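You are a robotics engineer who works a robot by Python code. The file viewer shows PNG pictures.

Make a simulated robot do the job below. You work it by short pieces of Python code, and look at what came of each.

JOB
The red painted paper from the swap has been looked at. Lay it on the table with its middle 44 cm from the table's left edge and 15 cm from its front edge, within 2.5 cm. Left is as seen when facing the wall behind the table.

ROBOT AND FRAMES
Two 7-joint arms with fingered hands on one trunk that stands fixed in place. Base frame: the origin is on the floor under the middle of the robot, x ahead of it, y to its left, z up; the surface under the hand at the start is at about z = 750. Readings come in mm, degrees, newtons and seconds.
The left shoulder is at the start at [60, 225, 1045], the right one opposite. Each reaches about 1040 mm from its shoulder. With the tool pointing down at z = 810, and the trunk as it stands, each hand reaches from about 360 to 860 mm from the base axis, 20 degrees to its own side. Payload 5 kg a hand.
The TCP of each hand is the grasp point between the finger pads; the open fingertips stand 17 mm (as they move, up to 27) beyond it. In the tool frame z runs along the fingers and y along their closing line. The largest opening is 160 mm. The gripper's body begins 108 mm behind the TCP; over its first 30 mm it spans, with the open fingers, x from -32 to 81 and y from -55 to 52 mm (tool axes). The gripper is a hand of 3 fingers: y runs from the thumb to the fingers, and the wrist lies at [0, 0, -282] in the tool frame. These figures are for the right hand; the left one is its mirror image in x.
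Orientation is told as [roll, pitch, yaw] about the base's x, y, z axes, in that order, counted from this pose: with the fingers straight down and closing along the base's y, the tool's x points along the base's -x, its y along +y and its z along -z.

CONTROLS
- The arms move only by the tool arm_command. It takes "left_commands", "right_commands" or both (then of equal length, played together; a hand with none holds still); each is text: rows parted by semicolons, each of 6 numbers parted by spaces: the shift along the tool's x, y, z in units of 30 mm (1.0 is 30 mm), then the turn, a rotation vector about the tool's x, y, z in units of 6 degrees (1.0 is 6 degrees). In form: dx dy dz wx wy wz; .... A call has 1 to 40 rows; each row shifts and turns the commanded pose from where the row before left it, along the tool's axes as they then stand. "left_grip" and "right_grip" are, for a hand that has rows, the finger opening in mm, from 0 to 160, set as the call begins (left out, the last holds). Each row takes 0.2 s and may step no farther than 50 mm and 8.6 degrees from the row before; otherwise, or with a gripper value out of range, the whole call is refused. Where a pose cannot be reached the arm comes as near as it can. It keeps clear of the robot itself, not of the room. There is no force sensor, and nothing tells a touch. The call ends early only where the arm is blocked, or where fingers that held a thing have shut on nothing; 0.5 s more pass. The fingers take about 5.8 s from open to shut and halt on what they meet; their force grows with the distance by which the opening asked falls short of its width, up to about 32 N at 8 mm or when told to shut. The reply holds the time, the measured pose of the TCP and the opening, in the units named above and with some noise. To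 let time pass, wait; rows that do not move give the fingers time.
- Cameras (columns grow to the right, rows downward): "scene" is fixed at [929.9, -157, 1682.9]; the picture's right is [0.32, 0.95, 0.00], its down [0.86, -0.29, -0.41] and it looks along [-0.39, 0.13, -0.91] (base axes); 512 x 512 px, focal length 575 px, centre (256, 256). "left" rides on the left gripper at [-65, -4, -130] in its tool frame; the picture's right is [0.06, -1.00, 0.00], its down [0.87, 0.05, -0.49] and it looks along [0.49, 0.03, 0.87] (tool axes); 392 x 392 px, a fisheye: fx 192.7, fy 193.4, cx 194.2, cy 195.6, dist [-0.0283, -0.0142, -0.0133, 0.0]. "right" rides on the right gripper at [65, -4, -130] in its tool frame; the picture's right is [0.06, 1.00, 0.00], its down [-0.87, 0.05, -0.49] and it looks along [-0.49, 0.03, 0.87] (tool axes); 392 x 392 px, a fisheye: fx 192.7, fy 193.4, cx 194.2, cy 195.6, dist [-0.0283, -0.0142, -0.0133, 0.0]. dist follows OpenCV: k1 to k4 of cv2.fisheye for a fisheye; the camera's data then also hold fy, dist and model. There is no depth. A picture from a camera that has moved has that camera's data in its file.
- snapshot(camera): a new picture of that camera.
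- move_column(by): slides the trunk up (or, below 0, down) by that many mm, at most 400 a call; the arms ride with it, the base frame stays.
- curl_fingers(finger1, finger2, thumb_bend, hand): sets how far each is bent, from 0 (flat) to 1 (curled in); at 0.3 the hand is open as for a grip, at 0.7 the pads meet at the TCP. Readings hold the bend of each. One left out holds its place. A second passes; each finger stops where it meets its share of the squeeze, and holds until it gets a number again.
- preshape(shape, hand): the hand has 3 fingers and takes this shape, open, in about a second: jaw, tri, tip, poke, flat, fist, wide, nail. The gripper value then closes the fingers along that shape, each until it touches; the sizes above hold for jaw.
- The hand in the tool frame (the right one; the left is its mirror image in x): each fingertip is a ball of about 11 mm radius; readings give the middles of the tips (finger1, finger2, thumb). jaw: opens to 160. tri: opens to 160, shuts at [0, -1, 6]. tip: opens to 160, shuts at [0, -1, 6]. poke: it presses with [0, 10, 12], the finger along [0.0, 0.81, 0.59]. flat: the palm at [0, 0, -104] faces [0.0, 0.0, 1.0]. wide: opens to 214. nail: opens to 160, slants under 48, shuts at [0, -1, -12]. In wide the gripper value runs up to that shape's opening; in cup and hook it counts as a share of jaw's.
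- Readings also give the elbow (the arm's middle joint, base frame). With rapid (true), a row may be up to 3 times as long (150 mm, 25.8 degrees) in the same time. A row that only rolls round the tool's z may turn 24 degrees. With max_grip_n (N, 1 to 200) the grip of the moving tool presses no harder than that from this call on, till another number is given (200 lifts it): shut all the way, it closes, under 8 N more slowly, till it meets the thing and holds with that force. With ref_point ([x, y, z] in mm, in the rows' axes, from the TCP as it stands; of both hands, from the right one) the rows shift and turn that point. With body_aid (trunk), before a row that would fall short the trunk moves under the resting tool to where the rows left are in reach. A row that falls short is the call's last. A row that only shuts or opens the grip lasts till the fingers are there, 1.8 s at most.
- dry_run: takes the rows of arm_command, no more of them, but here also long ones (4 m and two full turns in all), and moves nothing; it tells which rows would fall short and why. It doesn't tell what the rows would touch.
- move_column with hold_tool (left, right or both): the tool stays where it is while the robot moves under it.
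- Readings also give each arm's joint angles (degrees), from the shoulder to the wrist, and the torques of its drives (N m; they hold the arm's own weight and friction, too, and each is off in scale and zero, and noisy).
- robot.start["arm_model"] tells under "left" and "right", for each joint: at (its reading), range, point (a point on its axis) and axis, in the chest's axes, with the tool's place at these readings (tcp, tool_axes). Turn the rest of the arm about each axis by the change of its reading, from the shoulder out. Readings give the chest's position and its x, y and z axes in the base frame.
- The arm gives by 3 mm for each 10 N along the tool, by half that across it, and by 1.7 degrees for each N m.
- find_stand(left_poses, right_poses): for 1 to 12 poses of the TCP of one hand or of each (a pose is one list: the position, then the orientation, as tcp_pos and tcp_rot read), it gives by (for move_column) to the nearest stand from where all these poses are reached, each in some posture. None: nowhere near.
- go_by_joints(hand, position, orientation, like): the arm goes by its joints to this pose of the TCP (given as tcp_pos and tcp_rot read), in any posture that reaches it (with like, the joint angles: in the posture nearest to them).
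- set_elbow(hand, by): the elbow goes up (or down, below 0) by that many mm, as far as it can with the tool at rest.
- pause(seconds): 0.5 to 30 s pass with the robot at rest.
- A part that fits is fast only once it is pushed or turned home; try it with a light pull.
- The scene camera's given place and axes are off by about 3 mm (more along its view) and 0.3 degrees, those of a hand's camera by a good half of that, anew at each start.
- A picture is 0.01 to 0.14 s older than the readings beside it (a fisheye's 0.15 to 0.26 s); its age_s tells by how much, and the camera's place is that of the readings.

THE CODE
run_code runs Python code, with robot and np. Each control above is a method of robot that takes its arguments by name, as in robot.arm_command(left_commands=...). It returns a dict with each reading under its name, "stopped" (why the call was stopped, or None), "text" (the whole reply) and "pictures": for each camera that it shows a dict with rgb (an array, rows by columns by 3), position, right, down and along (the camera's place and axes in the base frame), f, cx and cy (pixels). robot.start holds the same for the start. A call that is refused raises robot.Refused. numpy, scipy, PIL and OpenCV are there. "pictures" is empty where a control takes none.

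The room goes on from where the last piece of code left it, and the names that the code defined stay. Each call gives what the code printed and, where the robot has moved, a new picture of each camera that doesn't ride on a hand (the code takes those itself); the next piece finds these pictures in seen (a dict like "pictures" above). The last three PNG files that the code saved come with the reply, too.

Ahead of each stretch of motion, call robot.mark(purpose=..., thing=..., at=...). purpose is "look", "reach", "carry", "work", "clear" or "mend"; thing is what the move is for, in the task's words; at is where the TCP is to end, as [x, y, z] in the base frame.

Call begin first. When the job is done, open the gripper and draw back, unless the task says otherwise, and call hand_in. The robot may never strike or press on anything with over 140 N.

Request:
begin()

```text
The code runs in /workdir/runs/start0.
time: 0.0
left_tcp_pos: [628.6, 219.8, 971.8]
left_tcp_rot: [0.0, -0.1, 0.0]
left_width: 159.7
left_shape: jaw
left_bend: [0.3, 0.3, 0.3]
left_fingertips: [[-15.1, 91.2, 6.1], [15.1, 91.3, 5.5], [0.2, -92.1, 4.9]]
left_joint angles: [-14.4, 31.7, -10.1, 86.1, -38.0, 77.3, 81.0]
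left_joint torques: [-7.31, -22.24, 3.21, -8.98, -0.02, 0.13, -0.02]
left_elbow: [298.1, 285.9, 1366.3]
right_tcp_pos: [678.3, -337.6, 969.7]
right_tcp_rot: [0.0, 0.0, 0.0]
right_width: 160.0
right_shape: jaw
right_bend: [0.3, 0.3, 0.3]
right_fingertips: [[14.6, 90.0, 7.2], [-15.1, 89.4, 6.9], [0.1, -92.3, 4.7]]
right_joint angles: [2.7, 36.5, -0.9, 70.6, -45.6, 86.4, -112.5]
right_joint torques: [-8.44, -18.51, 3.33, -11.45, 0.06, -0.19, 0.06]
right_elbow: [329.9, -341.6, 1324.5]
trunk travel left (down, up): [-433.0, 157.0]
chest position: [0.1, -0.6, 1044.6]
chest axes: [[1.0, 0.0, -0.0001], [0.0, 1.0, 0.0], [0.0001, 0.0, 1.0]]
at 0 s; pictures: scene
```

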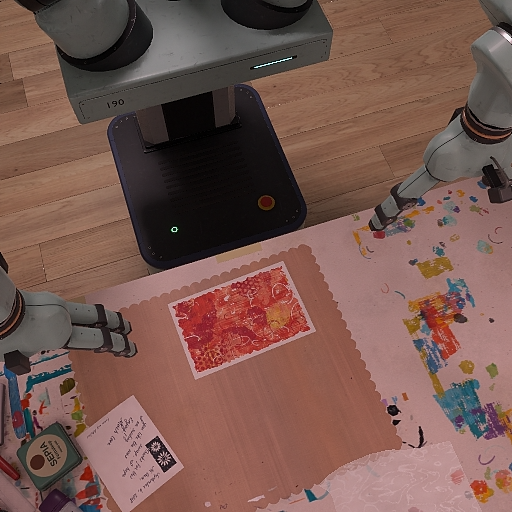

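```python
from PIL import Image
import cv2, json
print(robot.start.keys())
P={}
for c in ['scene','left','right']:
    r=robot.snapshot(camera=c)
    p=r['pictures'][c]; P[c]=p
    print(c,{k:v for k,v in p.items() if k!='rgb'})
    Image.fromarray(p['rgb']).resize((1176,1176) if c!='scene' else (1024,1024),Image.LANCZOS).save(f'{c}0.png')
print(robot.start['arm_model'])
```

```text
dict_keys(['stopped', 'text', 'time', 'left_tcp_pos', 'left_tcp_rot', 'left_width', 'left_shape', 'left_bend', 'left_fingertips', 'left_joint angles', 'left_joint torques', 'left_elbow', 'right_tcp_pos', 'right_tcp_rot', 'right_width', 'right_shape', 'right_bend', 'right_fingertips', 'right_joint angles', 'right_joint torques', 'right_elbow', 'trunk travel left (down, up)', 'chest position', 'chest axes', 'pictures', 'arm_model'])
scene {'position': array([ 929.9, -157. , 1682.9]), 'right': array([0.3233, 0.9463, 0.    ]), 'down': array([ 0.8618, -0.2944, -0.4131]), 'along': array([-0.3909,  0.1335, -0.9107]), 'f': 575.0, 'cx': 256.0, 'cy': 256.0, 'age_s': 0.132}
left {'position': array([ 695.8,  215.6, 1103.1]), 'right': array([-6.190e-02, -9.981e-01,  2.000e-04]), 'down': array([-0.8689,  0.054 ,  0.492 ]), 'along': array([-0.4911,  0.0303, -0.8706]), 'f': 192.7, 'cx': 194.2, 'cy': 195.6, 'fy': 193.4, 'dist': array([-0.0283, -0.0142, -0.0133,  0.    ]), 'model': 'fisheye', 'age_s': 0.184}
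right {'position': array([ 612.8, -342.5, 1101.5]), 'right': array([-6.080e-02,  9.982e-01, -4.000e-04]), 'down': array([0.8692, 0.0532, 0.4917]), 'along': array([ 0.4907,  0.0295, -0.8708]), 'f': 192.7, 'cx': 194.2, 'cy': 195.6, 'fy': 193.4, 'dist': array([-0.0283, -0.0142, -0.0133,  0.    ]), 'model': 'fisheye', 'age_s': 0.212}
{'left': {'at': [-14.35, 31.65, -10.07, 86.14, -37.99, 77.34, 80.96], 'range': [[-129.0, 129.0], [-84.0, 118.0], [-147.0, 147.0], [2.0, 147.0], [-164.0, 164.0], [-164.0, 164.0], [-172.0, 172.0]], 'point': [[59.9, 166.3, -160.3], [59.9, 224.8, 0.1], [121.1, 245.3, 101.8], [297.3, 284.7, 320.8], [415.2, 269.1, 308.0], [628.5, 220.7, 208.5], [628.5, 220.7, 138.5]], 'axis': [[-0.0001, 0.3429, 0.9394], [0.2479, 0.91, -0.3322], [-0.5083, -0.1697, -0.8443], [0.0999, 0.9621, -0.2535], [-0.8876, 0.2014, 0.4143], [-0.1361, 0.8552, 0.5002], [-0.0002, 0.0, 1.0]], 'slides': [False, False, False, False, False, False, False], 'tcp': [628.5, 220.7, -73.3], 'tool_axes': [[-1.0, 0.0001, -0.0002], [0.0001, 1.0, 0.0], [0.0002, 0.0, -1.0]]}, 'right': {'at': [2.73, 36.45, -0.92, 70.64, -45.6, 86.41, -112.49], 'range': [[-129.0, 129.0], [-84.0, 118.0], [-147.0, 147.0], [2.0, 147.0], [-164.0, 164.0], [-164.0, 164.0], [-172.0, 172.0]], 'point': [[59.9, -166.2, -160.3], [59.9, -224.8, 0.1], [131.4, -261.2, 90.0], [329.5, -340.3, 277.3], [448.8, -348.4, 278.6], [678.0, -337.9, 207.2], [678.0, -337.9, 137.2]], 'axis': [[0.0001, 0.3429, -0.9394], [0.0476, 0.9383, 0.3425], [0.5934, -0.3024, 0.746], [0.0605, 0.9409, 0.3333], [0.954, 0.0438, -0.2968], [0.332, 0.7998, -0.5002], [0.0004, -0.0002, -1.0]], 'slides': [False, False, False, False, False, False, False], 'tcp': [678.1, -337.9, -74.5], 'tool_axes': [[-1.0, 0.0006, -0.0004], [0.0006, 1.0, -0.0002], [0.0004, -0.0002, -1.0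]]}}
at 0 s; pictures: scene0.png, left0.png, right0.png
```

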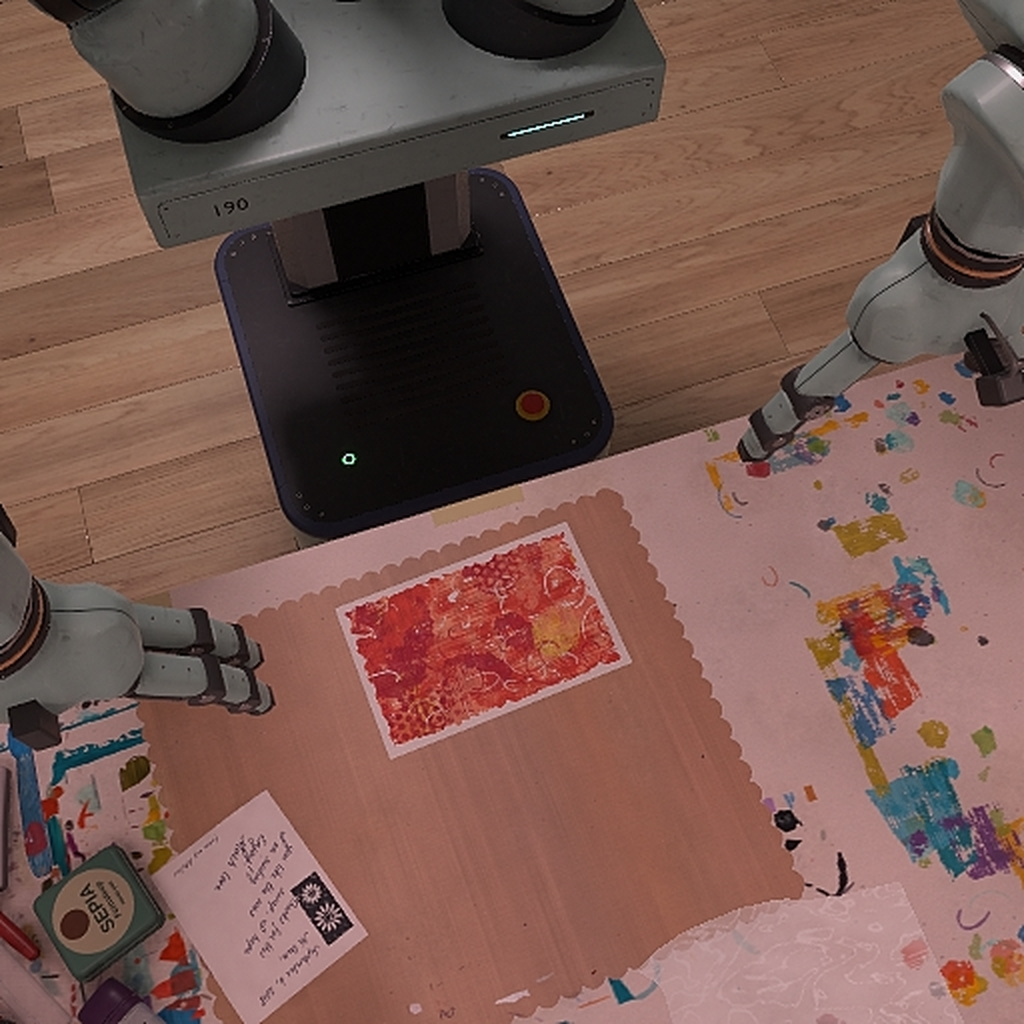

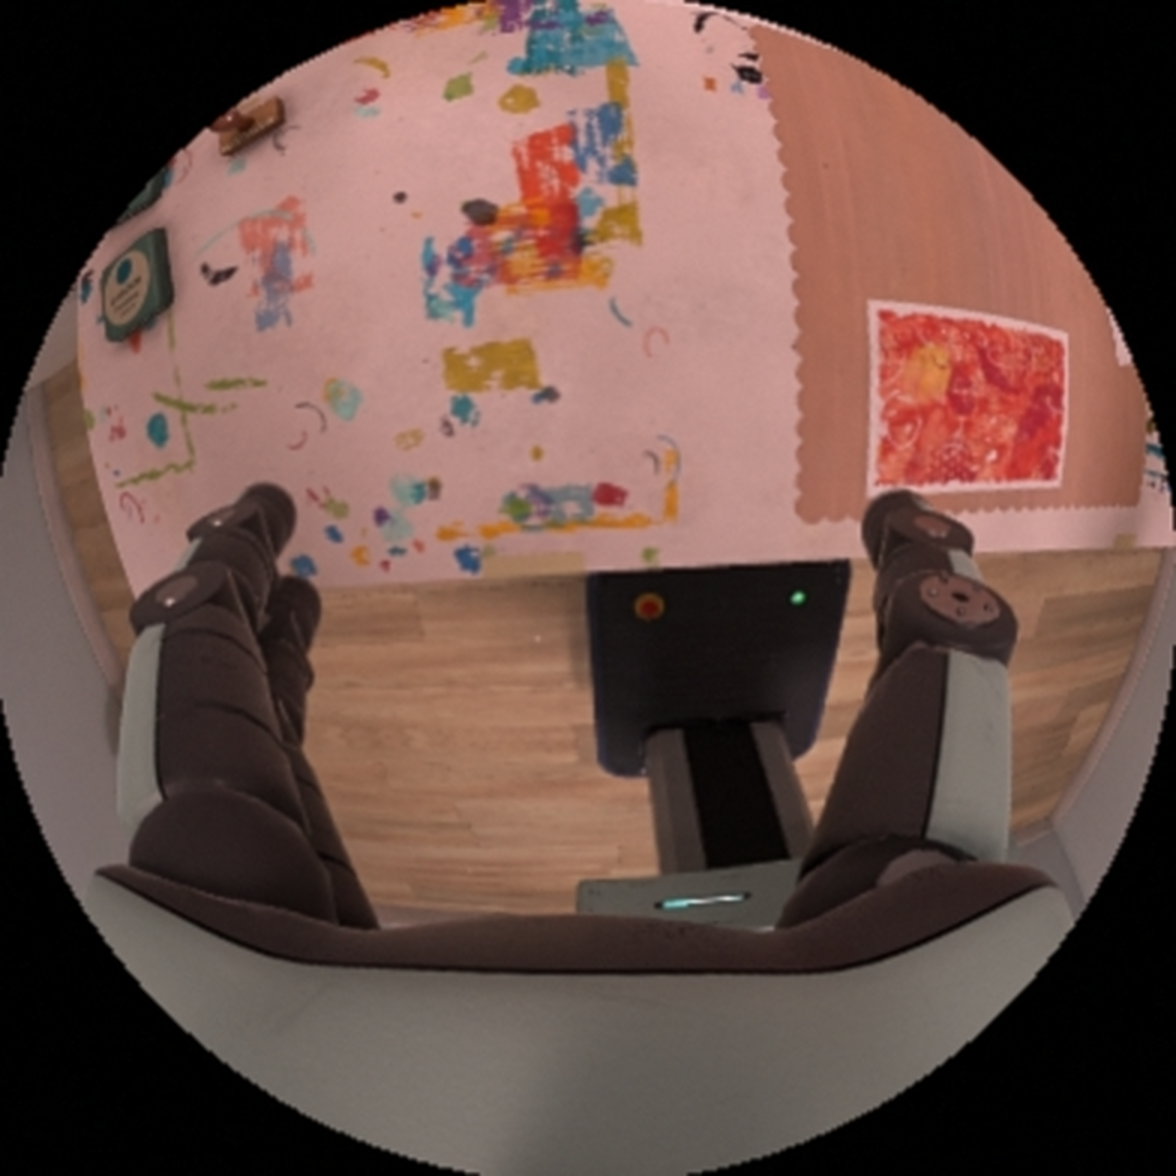

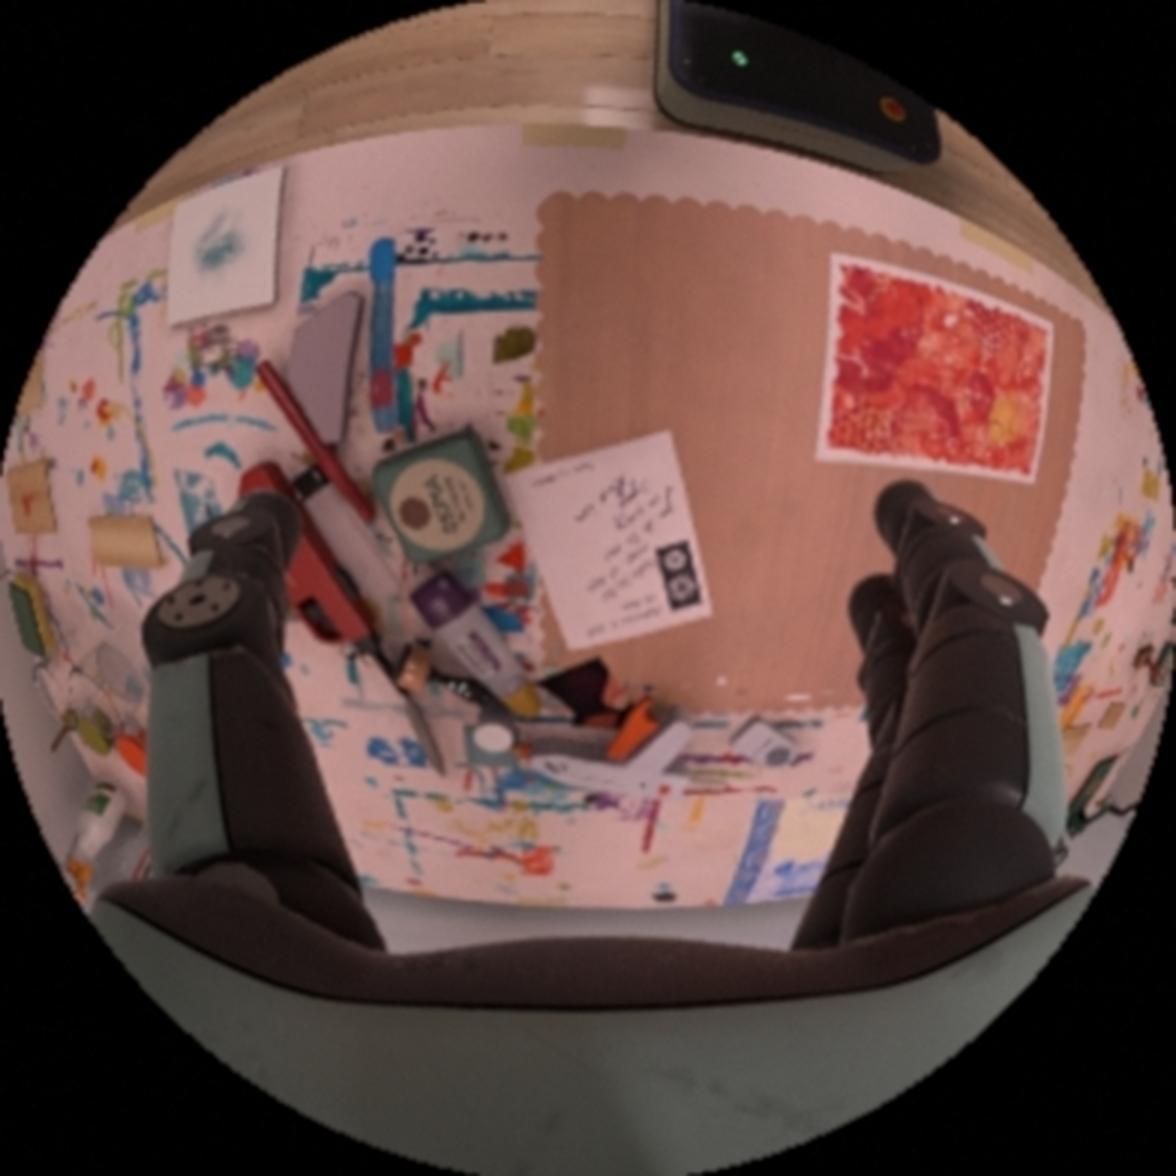

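```python
def proj(p,X):
    X=np.asarray(X,float); d=X-p['position']
    x=d@p['right']; y=d@p['down']; z=d@p['along']
    if p.get('model')=='fisheye':
        r=np.hypot(x,y); th=np.arctan2(r,z); k=p['dist']
        td=th*(1+k[0]*th**2+k[1]*th**4+k[2]*th**6+k[3]*th**8)
        td=np.where(th>1.3,5,td)
        s=td/np.maximum(r,1e-9)
        return np.stack([p['cx']+p['f']*x*s,p['cy']+p['fy']*y*s],-1)
    return np.stack([p['cx']+p['f']*x/z,p['cy']+p['f']*y/z],-1)
def ray(p,u,v):
    if p.get('model')=='fisheye':
        a=(u-p['cx'])/p['f']; b=(v-p['cy'])/p['fy']; td=np.hypot(a,b); th=td; k=p['dist']
        for _ in range(50):
            f=th*(1+k[0]*th**2+k[1]*th**4+k[2]*th**6)-td
            th-=f/(1+3*k[0]*th**2+5*k[1]*th**4+7*k[2]*th**6)
        d=np.array([a/td*np.sin(th),b/td*np.sin(th),np.cos(th)])
    else:
        d=np.array([(u-p['cx'])/p['f'],(v-p['cy'])/p['f'],1.]); d/=np.linalg.norm(d)
    return d[0]*p['right']+d[1]*p['down']+d[2]*p['along']
def onz(p,u,v,z=750):
    d=ray(p,u,v); return p['position']+d*(z-p['position'][2])/d[2]
def ortho(p,x0,x1,y0,y1,s=1.0,z=750,grid=50):
    xs=np.arange(x1,x0,-1/s); ys=np.arange(y1,y0,-1/s)
    X,Y=np.meshgrid(xs,ys,indexing='ij')
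    uv=proj(p,np.stack([X,Y,np.full_like(X,z)],-1)).astype(np.float32)
    im=cv2.remap(np.ascontiguousarray(p['rgb']),uv[...,0],uv[...,1],cv2.INTER_CUBIC)
    if grid:
        ov=im.copy()
        for x in range(int(np.ceil(x0/grid))*grid,int(x1),grid):
            r=int(round((x1-x)*s)); cv2.line(ov,(0,r),(im.shape[1],r),(0,255,255),1); cv2.putText(im,str(x),(2,r-2),0,0.4,(255,255,0),1); cv2.putText(ov,str(x),(2,r-2),0,0.4,(255,255,0),1)
        for y in range(int(np.ceil(y0/grid))*grid,int(y1),grid):
            c=int(round((y1-y)*s)); cv2.line(ov,(c,0),(c,im.shape[0]),(0,255,255),1); cv2.putText(im,str(y),(c+2,12),0,0.4,(255,255,0),1); cv2.putText(ov,str(y),(c+2,12),0,0.4,(255,255,0),1)
        im=cv2.addWeighted(im,0.75,ov,0.25,0)
    return im
def avg(c,n=8):
    ps=[robot.snapshot(camera=c)['pictures'][c] for _ in range(n)]
    p=dict(ps[0]); p['rgb']=np.mean([q['rgb'].astype(float) for q in ps],0).round().astype(np.uint8)
    for k in ['position','right','down','along']: p[k]=np.mean([q[k] for q in ps],0)
    return p
P={c:avg(c) for c in ['scene','left','right']}
P0=dict(P)
Image.fromarray(ortho(P['left'],300,1000,-300,900,1.1)).save('ol.png')
Image.fromarray(ortho(P['scene'],300,1000,-500,600,1.2)).save('os.png')
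Image.fromarray(ortho(P['right'],300,1400,-900,900,0.7,grid=100)).save('or.png')
```

```text
at 0 s; pictures: ol.png, os.png, or.png
```

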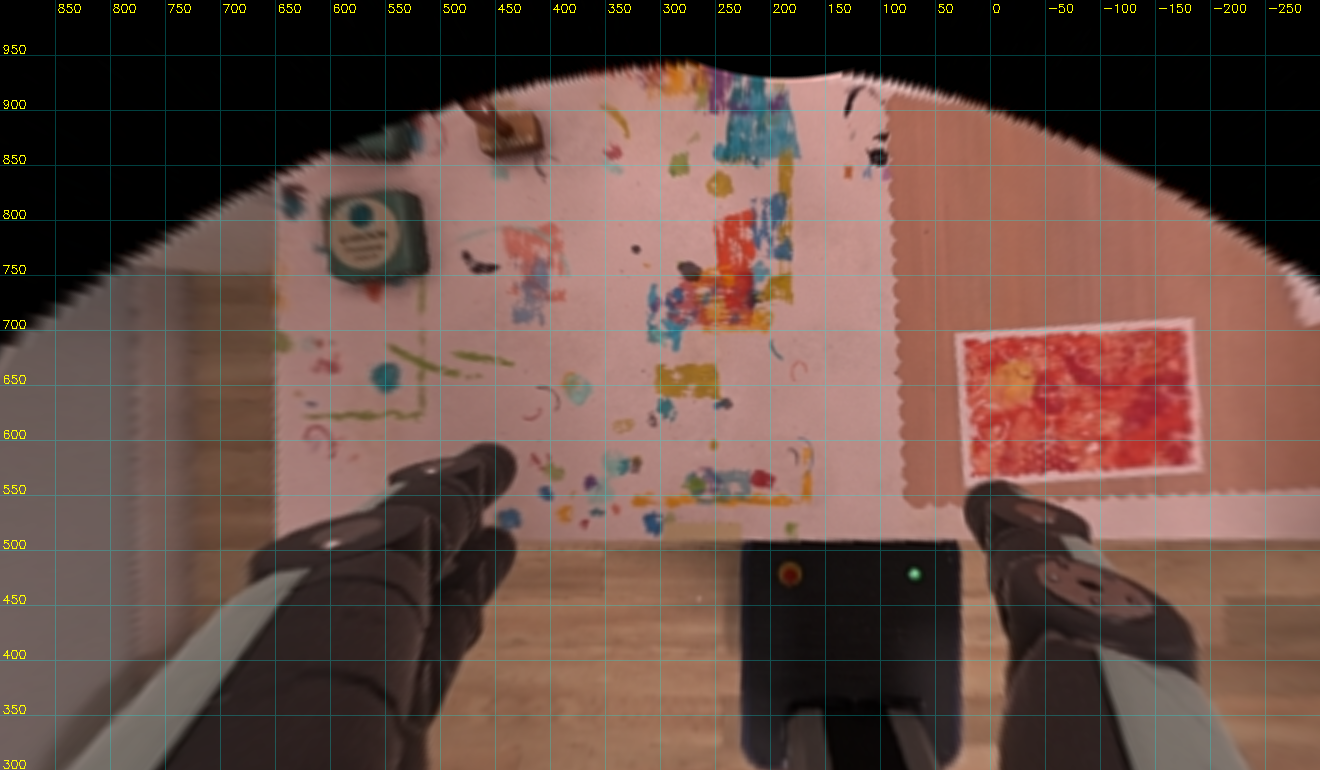

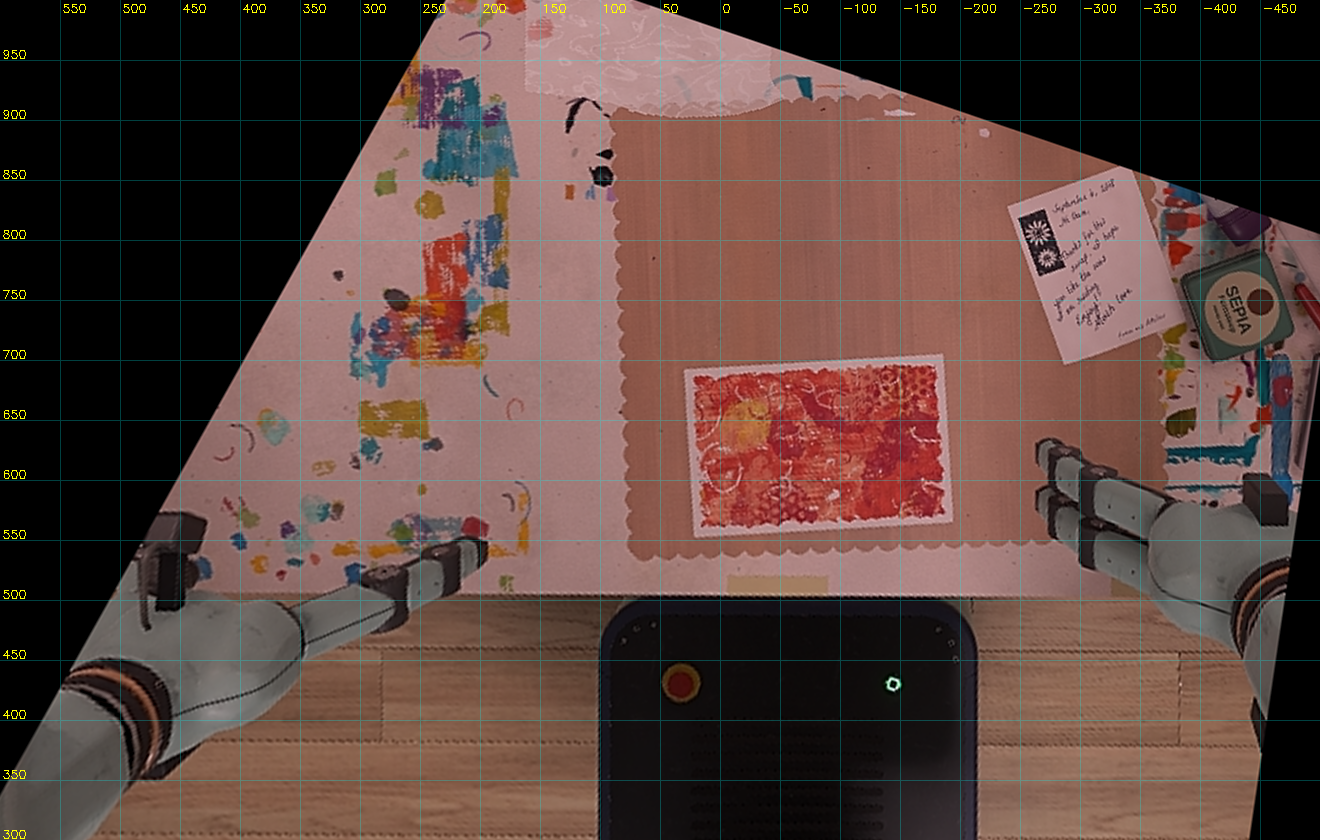

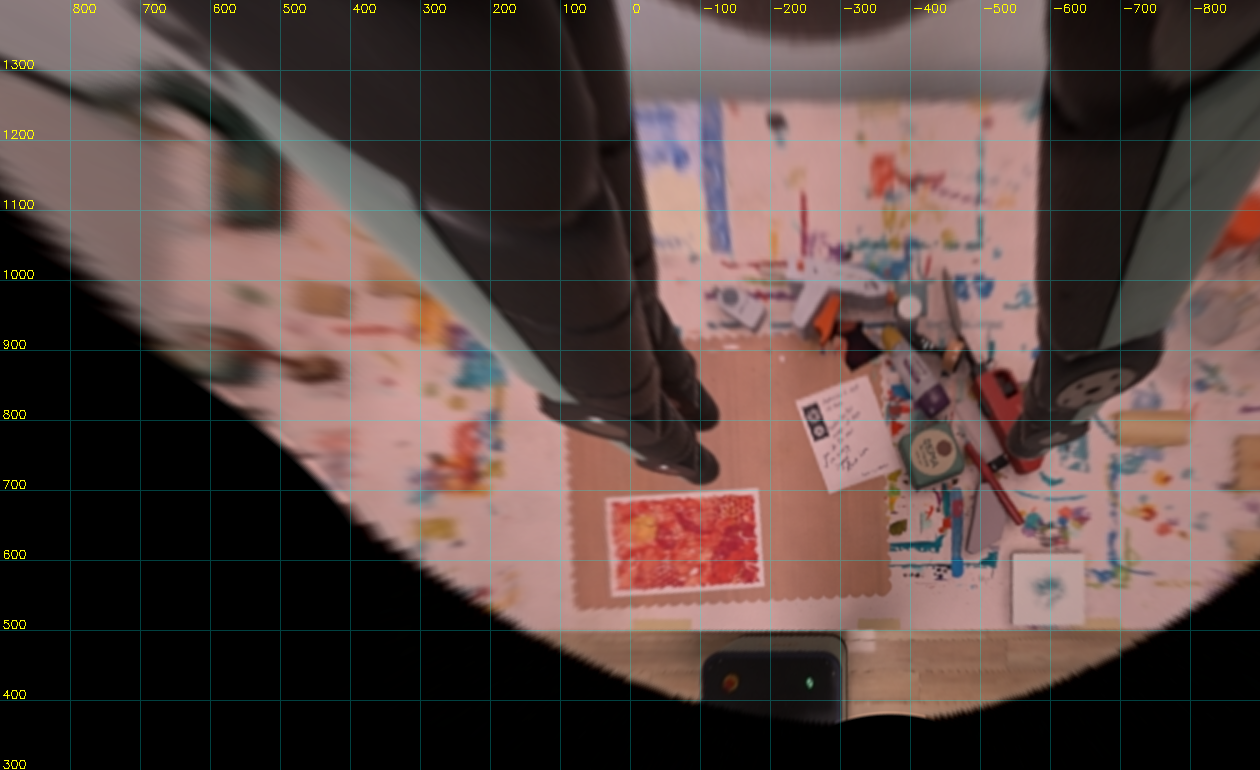

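```python
def crop(p,u0,v0,u1,v1,s,name):
    Image.fromarray(p['rgb'][v0:v1,u0:u1]).resize(((u1-u0)*s,(v1-v0)*s),Image.BICUBIC).save(name)
crop(P['scene'],150,225,370,400,6,'a.png')
crop(P['left'],250,80,380,200,9,'b.png')
crop(P['right'],250,50,380,180,9,'c.png')
```

```text
at 0 s; pictures: a.png, b.png, c.png
```

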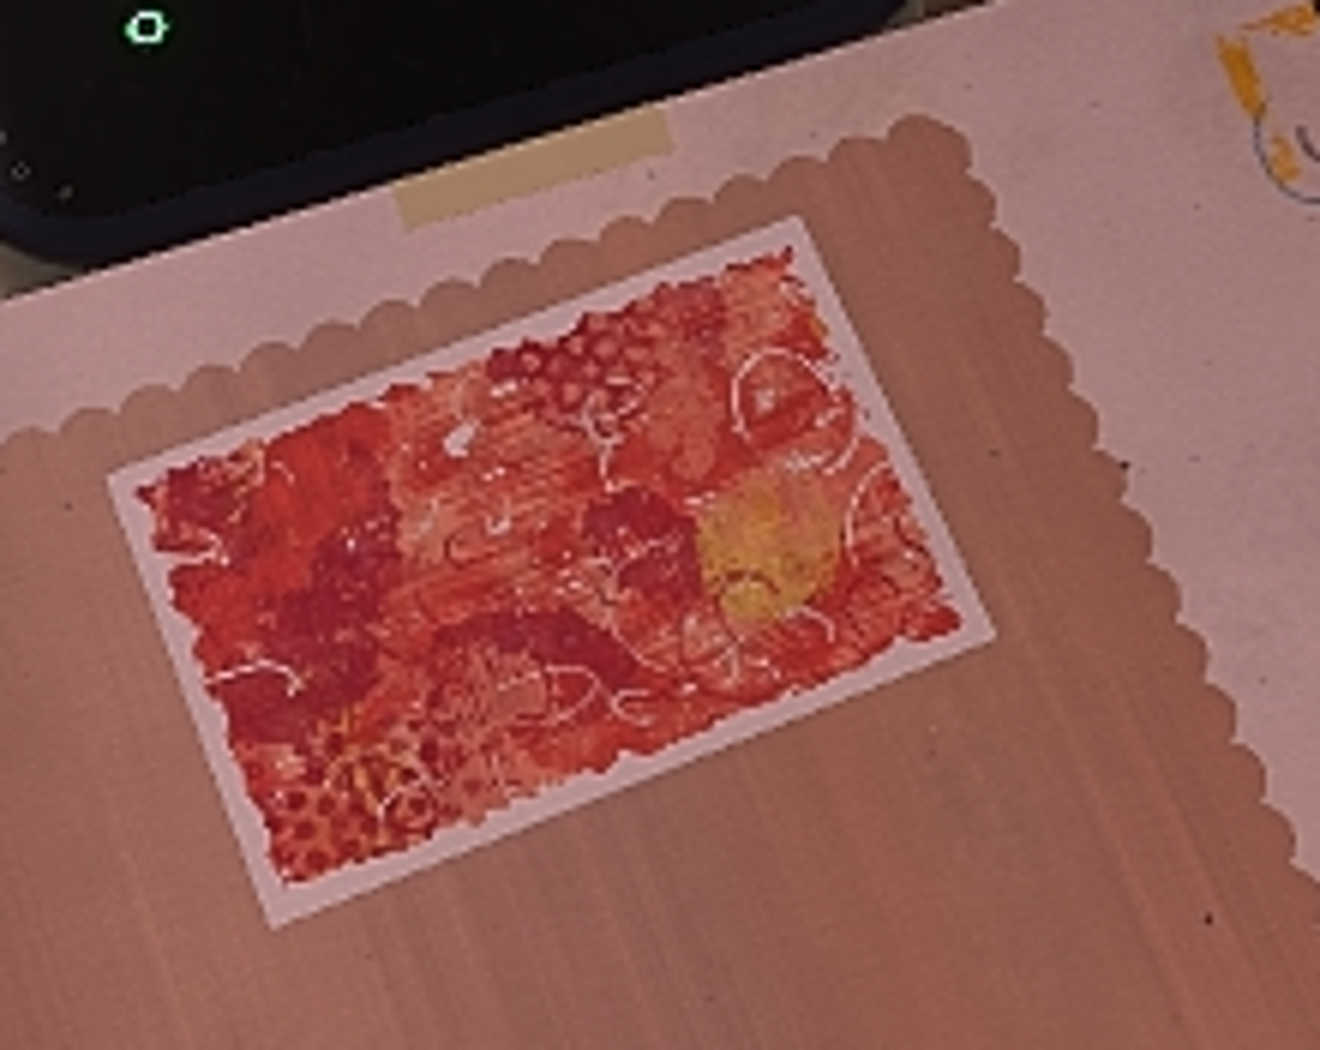

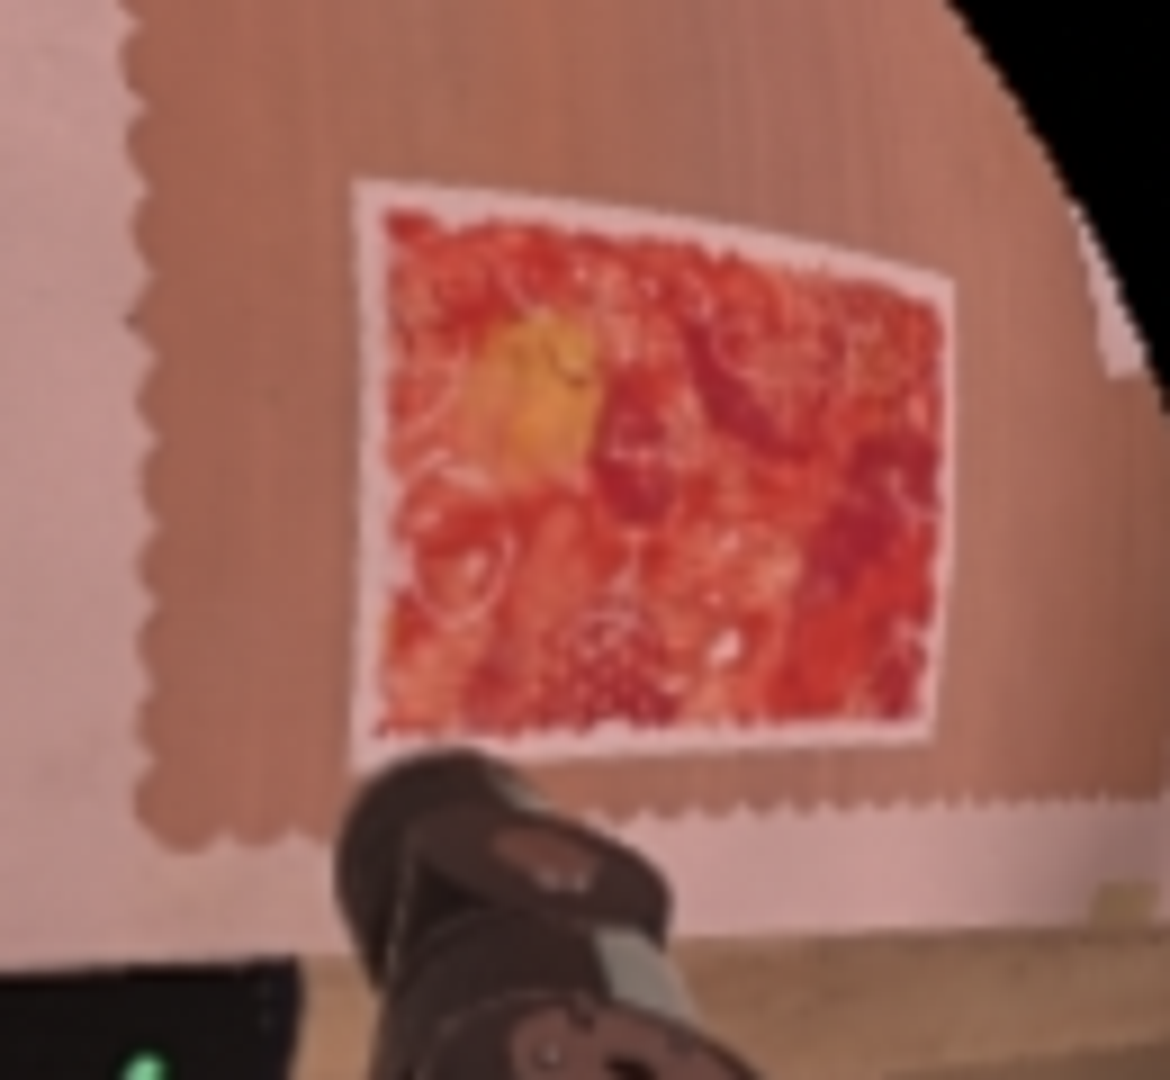

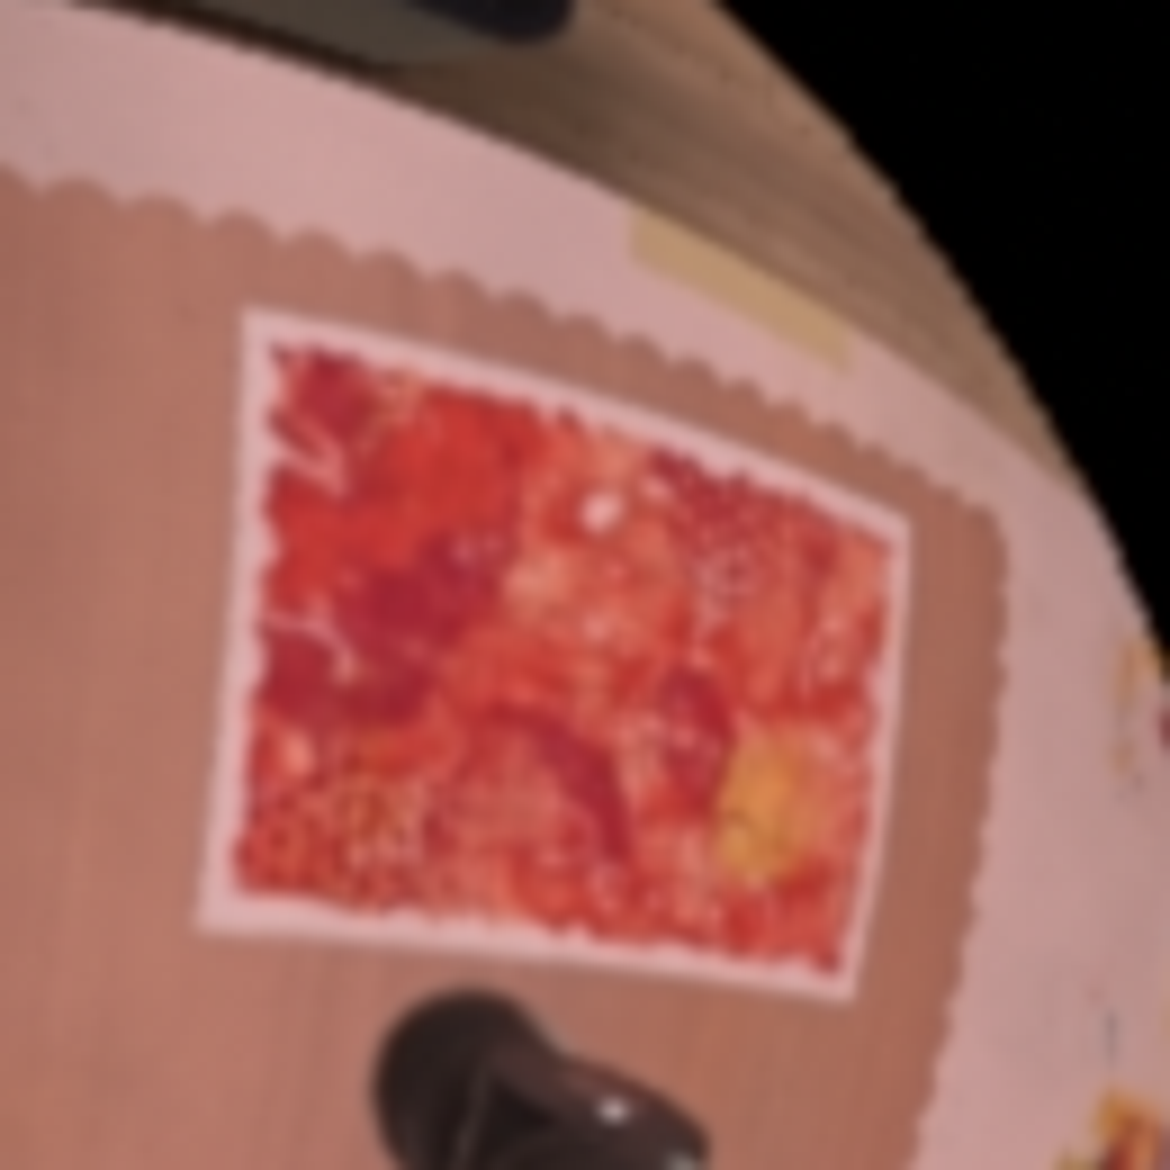

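```python
def px(u0,v0,s,a): return [(u0+x/s-0.5,v0+y/s-0.5) if x is not None else None for x,y in a]
# order: near-left, far-left, far-right, near-right
C={'scene':px(150,225,6,[(797,214),(998,637),(275,931),(105,478)]),
   'left':px(250,80,9,[(350,778),(353,178),(957,281),(933,742)]),
   'right':px(250,50,9,[(912,521),(853,1001),(195,931),(243,306)])}
def tri(rs):
    A=np.zeros((3,3));b=np.zeros(3)
    for o,d in rs:
        M=np.eye(3)-np.outer(d,d)/(d@d);A+=M;b+=M@o
    return np.linalg.solve(A,b)
for i in range(4):
    print(tri([(P[c]['position'],ray(P[c],*C[c][i])) for c in C]).round(1),[onz(P[c],*C[c][i])[:2].round(1) for c in C])
def samp(p,X):
    uv=proj(p,X).astype(np.float32)
    return cv2.remap(p['rgb'].astype(np.float32),uv[None,:,0],uv[None,:,1],cv2.INTER_CUBIC)[0]
from scipy.ndimage import gaussian_filter1d as g1
def edge(p,a,b,z=750):
    t=np.linspace(0,1,200); X=np.array([*a,z])[None]*(1-t[:,None])+np.array([*b,z])[None]*t[:,None]
    v=samp(p,X)[:,2]; g=np.abs(g1(v,5,order=1)); return X[g.argmax()][:2]
print('left edge',[edge(P['left'],(x,635),(x,675)).round(1) for x in (530,560,590,620,650,710)])
print('front L',[edge(P['left'],(490,y),(520,y)).round(1) for y in (400,350,200,130,60,-220,-260)])
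print('front S',[edge(P['scene'],(485,y),(520,y)).round(1) for y in (200,130,60,20,-120,-220,-280)])
print('front R',[edge(P['right'],(485,y),(520,y)).round(1) for y in (60,20,-120,-220,-280,-450,-500)])
r=robot.snapshot(camera='scene'); print(r['text'])
```

```text
[552.4  22.7 751.6] [array([552.3,  21.4]), array([556.3,  23.1]), array([547.6,  27.9])]
[693.1  32.4 751.4] [array([692.6,  30.4]), array([697.9,  32.4]), array([689.,  36.])]
[ 707.3 -184.   751.2] [array([ 706.2, -184.7]), array([ 711.5, -185.8]), array([ 704. , -182.8])]
[ 567.  -193.7  751.3] [array([ 566. , -194.1]), array([ 571.5, -194.2]), array([ 562.6, -191.9])]
left edge [array([530. , 649.7]), array([560. , 649.5]), array([590. , 649.1]), array([620. , 649.3]), array([650. , 649.9]), array([710. , 649.7])]
front L [array([508.8, 400. ]), array([508.7, 350. ]), array([508.7, 200. ]), array([509., 130.]), array([508.7,  60. ]), array([ 509.4, -220. ]), array([ 509.9, -260. ])]
front S [array([505.2, 200. ]), array([505.1, 130. ]), array([504.5,  60. ]), array([504.3,  20. ]), array([ 503.3, -120. ]), array([ 503.1, -220. ]), array([ 502.9, -280. ])]
front R [array([498.,  60.]), array([499.1,  20. ]), array([ 499.1, -120. ]), array([ 499.1, -220. ]), array([ 500.7, -280. ]), array([ 501.4, -450. ]), array([ 501.4, -500. ])]
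taken
at 0 s; pictures: none, as the robot has not moved
```

```python
from scipy.spatial.transform import Rotation as Rot
R0=np.diag([-1.,1,-1])
def Rm(rpy): return Rot.from_euler('xyz',rpy,degrees=True).as_matrix()@R0
cmd={'p':np.array([628.6,220.0,971.5]),'R':Rm([0,0,0])}
def mkrows(poses,st=None):
    st=st or cmd; p,R=st['p'],st['R']; out=[]
    for q,rpy in poses:
        Q=Rm(rpy); d=R.T@(np.array(q)-p)/30; w=Rot.from_matrix(R.T@Q).as_rotvec(degrees=True)/6
        out.append(' '.join(f'{v:.5f}' for v in [*d,*w])); p,R=np.array(q,float),Q
    return '; '.join(out),{'p':p,'R':R}
def ease(n): 
    t=np.arange(1,n+1)/n; return t*t*(3-2*t)
def bez(pts,n):
    pts=np.array(pts,float); t=np.linspace(0,1,400)[:,None]
    B=(1-t)**3*pts[0]+3*(1-t)**2*t*pts[1]+3*(1-t)*t*t*pts[2]+t**3*pts[3]
    s=np.r_[0,np.cumsum(np.linalg.norm(np.diff(B,axis=0),axis=1))]
    return np.stack([np.interp(ease(n)*s[-1],s,B[:,i]) for i in range(3)],1)
LOG=[]
def show(r):
    print('t',r['time'],'stop',r['stopped'],'cmd',cmd['p'].round(1),'pos',r['left_tcp_pos'],r['left_tcp_rot'],'w',r['left_width'],'\n   tips',r['left_fingertips'],'\n   tq',r['left_joint torques'],'q',r['left_joint angles'])
def go(poses,**kw):
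    global cmd
    rows,new=mkrows(poses); r=robot.arm_command(left_commands=rows,**kw); cmd=new; LOG.append((dict(cmd),r)); show(r); return r
n=15
app=[(p,[0,0,3.7*e]) for p,e in zip(bez([cmd['p'],[629,60,945],[630,-80.6,890],[630,-80.6,784]],n),ease(n))]
test=app+[([630,-80.6,770],[0,0,3.7])]+[([630+24*e,-80.6+290*e,770],[0,0,3.7*(1-e)]) for e in ease(14)]+[([654,209,810],[0,0,0])]
print(robot.dry_run(left_commands=mkrows(test)[0])['text'])
M=robot.start['arm_model']['left']
def fk(q):
    Rr=np.eye(3);t=np.zeros(3);ax=[];pt=[]
    for i in range(7):
        a=Rr@np.array(M['axis'][i]); p=Rr@np.array(M['point'][i])+t; ax.append(a);pt.append(p)
        Q=Rot.from_rotvec(a*np.radians(q[i]-M['at'][i])).as_matrix(); Rr=Q@Rr; t=Q@(t-p)+p
    tcp=Rr@np.array(M['tcp'])+t
    J=np.array([np.r_[np.cross(a,(tcp-p)/1000),a] for a,p in zip(ax,pt)]).T
    return tcp,J
print(fk(robot.start['left_joint angles'])[1].round(3))
```

```text
every row is in reach
left fingertips at the last pose, as now bent (base frame): [[669.0, 300.0, 805.0], [639.0, 300.0, 805.0], [654.0, 117.0, 806.0]]
[[-0.021 -0.068  0.009 -0.395 -0.057 -0.241 -0.   ]
 [ 0.535 -0.171 -0.518 -0.044 -0.25  -0.038 -0.   ]
 [-0.195 -0.519  0.098 -0.325 -0.    -0.    -0.   ]
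 [-0.     0.249 -0.509  0.1   -0.888 -0.136 -0.001]
 [ 0.343  0.91  -0.169  0.962  0.202  0.855 -0.001]
 [ 0.939 -0.332 -0.844 -0.253  0.414  0.501  1.   ]]
at 0 s; pictures: scene
```

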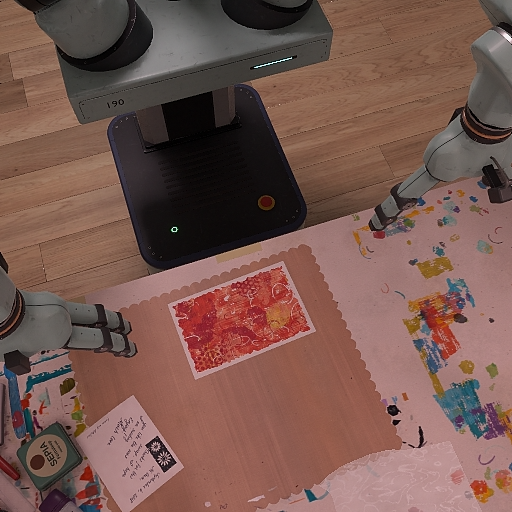

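```python
robot.mark(purpose='reach',thing='red painted paper',at=[630,-81,772])
r=go(app,left_grip=130)
print(r['text'])
pl=avg('left',4)
Image.fromarray(pl['rgb']).resize((1176,1176),Image.BICUBIC).save('l.png')
Image.fromarray(ortho(pl,480,780,-280,120,3,z=751,grid=20)).save('ol.png')
```

```text
t 3.5 stop None cmd [630.  -80.6 784. ] pos [629.1, -80.9, 783.4] [0.2, -0.2, 3.7] w 127.4 
   tips [[-15.2, 75.0, 5.9], [15.1, 75.2, 6.0], [0.4, -77.3, 5.0]] 
   tq [-8.09, -30.09, 2.03, -7.62, -0.01, 0.07, 0.05] q [-31.5, 62.9, -7.0, 75.2, -31.3, 61.4, 115.0]
time: 3.5
left_tcp_pos: [629.1, -80.9, 783.4]
left_tcp_rot: [0.2, -0.2, 3.7]
left_width: 127.4
left_shape: jaw
left_bend: [0.38, 0.38, 0.38]
left_fingertips: [[-15.2, 75.0, 5.9], [15.1, 75.2, 6.0], [0.4, -77.3, 5.0]]
left_joint angles: [-31.5, 62.9, -7.0, 75.2, -31.3, 61.4, 115.0]
left_joint torques: [-8.09, -30.09, 2.03, -7.62, -0.01, 0.07, 0.05]
left_elbow: [381.8, 93.8, 1251.0]
right_tcp_pos: [678.4, -337.6, 969.6]
right_tcp_rot: [0.0, 0.0, 0.0]
right_width: 160.0
right_shape: jaw
right_bend: [0.3, 0.3, 0.3]
right_fingertips: [[14.6, 90.0, 7.2], [-15.1, 89.4, 6.9], [0.1, -92.3, 4.7]]
right_joint angles: [2.7, 36.5, -0.9, 70.6, -45.6, 86.5, -112.5]
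right_joint torques: [-9.28, -17.59, 3.43, -10.77, 0.01, -0.18, 0.05]
right_elbow: [327.7, -341.6, 1319.5]
left joints allow a turn about the tool's z of: [300.0, -130.0]
trunk travel left (down, up): [-433.0, 157.0]
chest position: [0.1, -0.7, 1044.3]
chest axes: [[1.0, 0.0, -0.0001], [0.0, 1.0, 0.0], [0.0001, 0.0, 1.0]]
at 4 s; pictures: scene, l.png, ol.png
```

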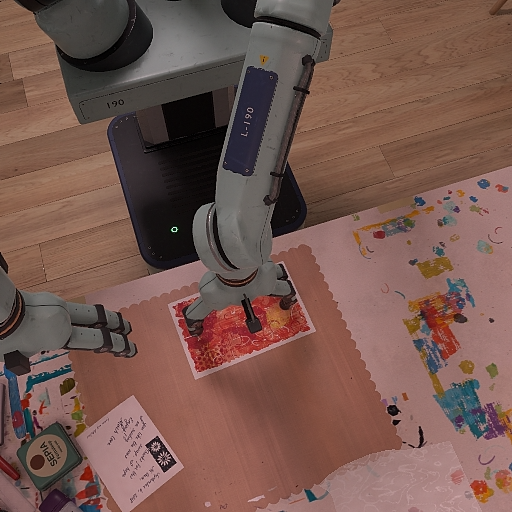

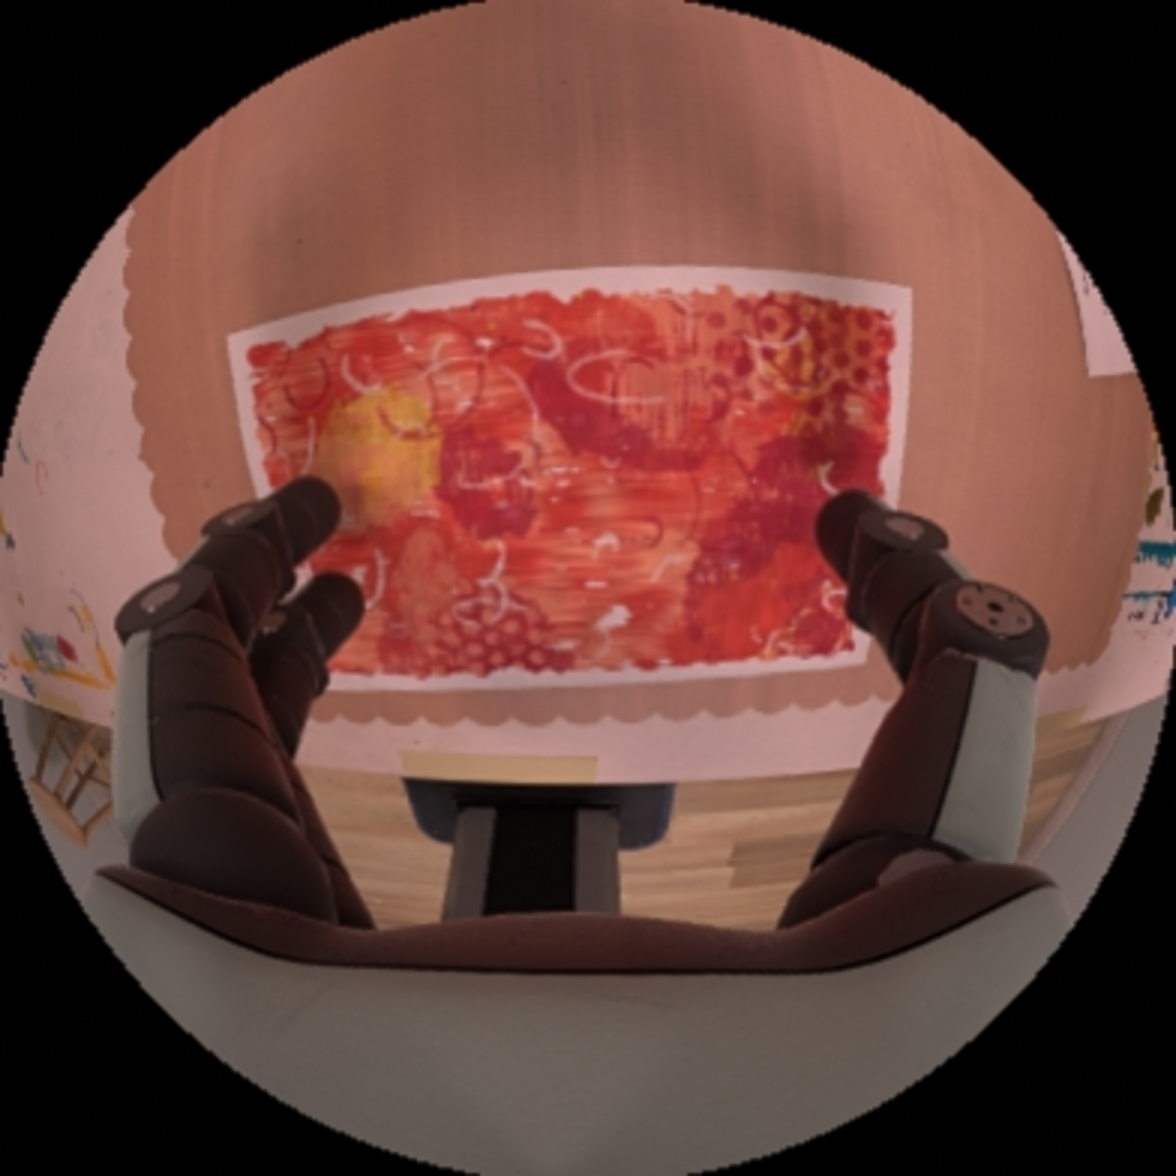

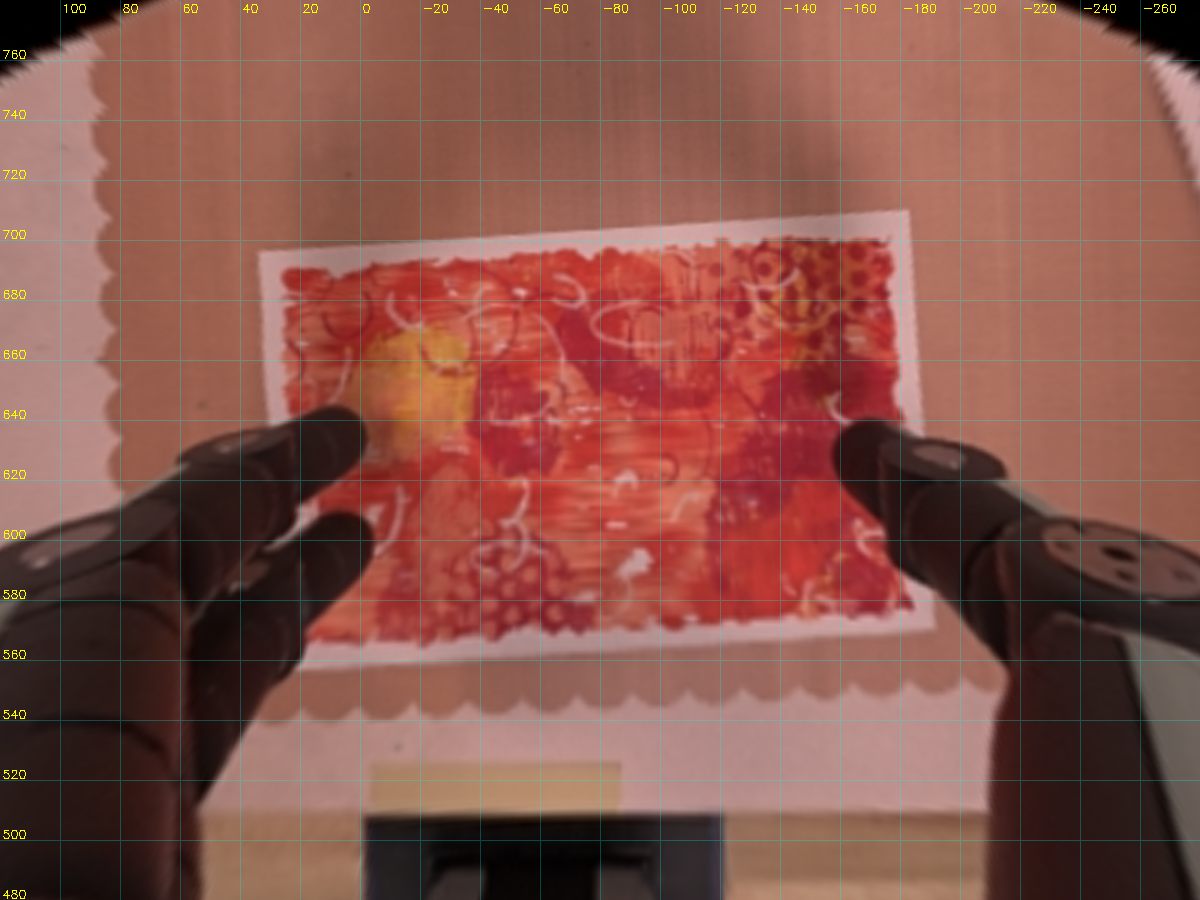

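```python
o=[-0.3,0,3.7]
r0=go([([630,-80.6,z],o) for z in (780,775,772,770.5)])
def force(r,r0):
    J=fk(r['left_joint angles'])[1]; dt=np.array(r['left_joint torques'])-np.array(r0['left_joint torques'])
    return -np.linalg.lstsq(J[:3].T,dt,rcond=None)[0]
for z in (768,766.8):
    r=go([([630,-80.6,z],o)]); F=force(r,r0); print('F',F.round(1))
    if F[2]>3: break
pl=avg('left',4)
Image.fromarray(pl['rgb']).resize((1176,1176),Image.BICUBIC).save('l.png')
```

```text
t 4.6 stop None cmd [630.  -80.6 770.5] pos [630.0, -79.9, 769.9] [-0.3, 0.1, 3.7] w 127.4 
   tips [[-15.2, 75.0, 5.9], [15.1, 75.2, 6.0], [0.4, -77.3, 5.0]] 
   tq [-8.47, -31.0, 2.04, -7.63, 0.14, 0.06, 0.05] q [-30.8, 63.8, -6.8, 75.3, -30.7, 59.9, 115.1]
t 5.3 stop None cmd [630.  -80.6 768. ] pos [630.1, -80.1, 768.0] [-0.3, 0.1, 3.7] w 127.4 
   tips [[-15.2, 75.0, 5.9], [15.1, 75.2, 6.0], [0.4, -77.3, 5.0]] 
   tq [-7.38, -30.34, 2.28, -7.87, 0.02, 0.29, -0.07] q [-30.8, 63.9, -6.9, 75.5, -30.6, 59.4, 115.3]
F [-0.9 -0.   1.5]
t 5.7 stop None cmd [630.  -80.6 766.8] pos [629.9, -80.3, 768.7] [-0.2, 0.1, 3.7] w 127.4 
   tips [[-15.0, 76.4, 6.8], [15.1, 75.2, 6.0], [0.4, -77.3, 5.0]] 
   tq [-8.41, -28.91, 1.71, -7.69, -0.08, 0.16, -0.07] q [-30.8, 64.0, -6.9, 75.4, -30.7, 59.5, 115.3]
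F [-1.4  1.1  3.7]
at 6 s; pictures: scene, l.png
```

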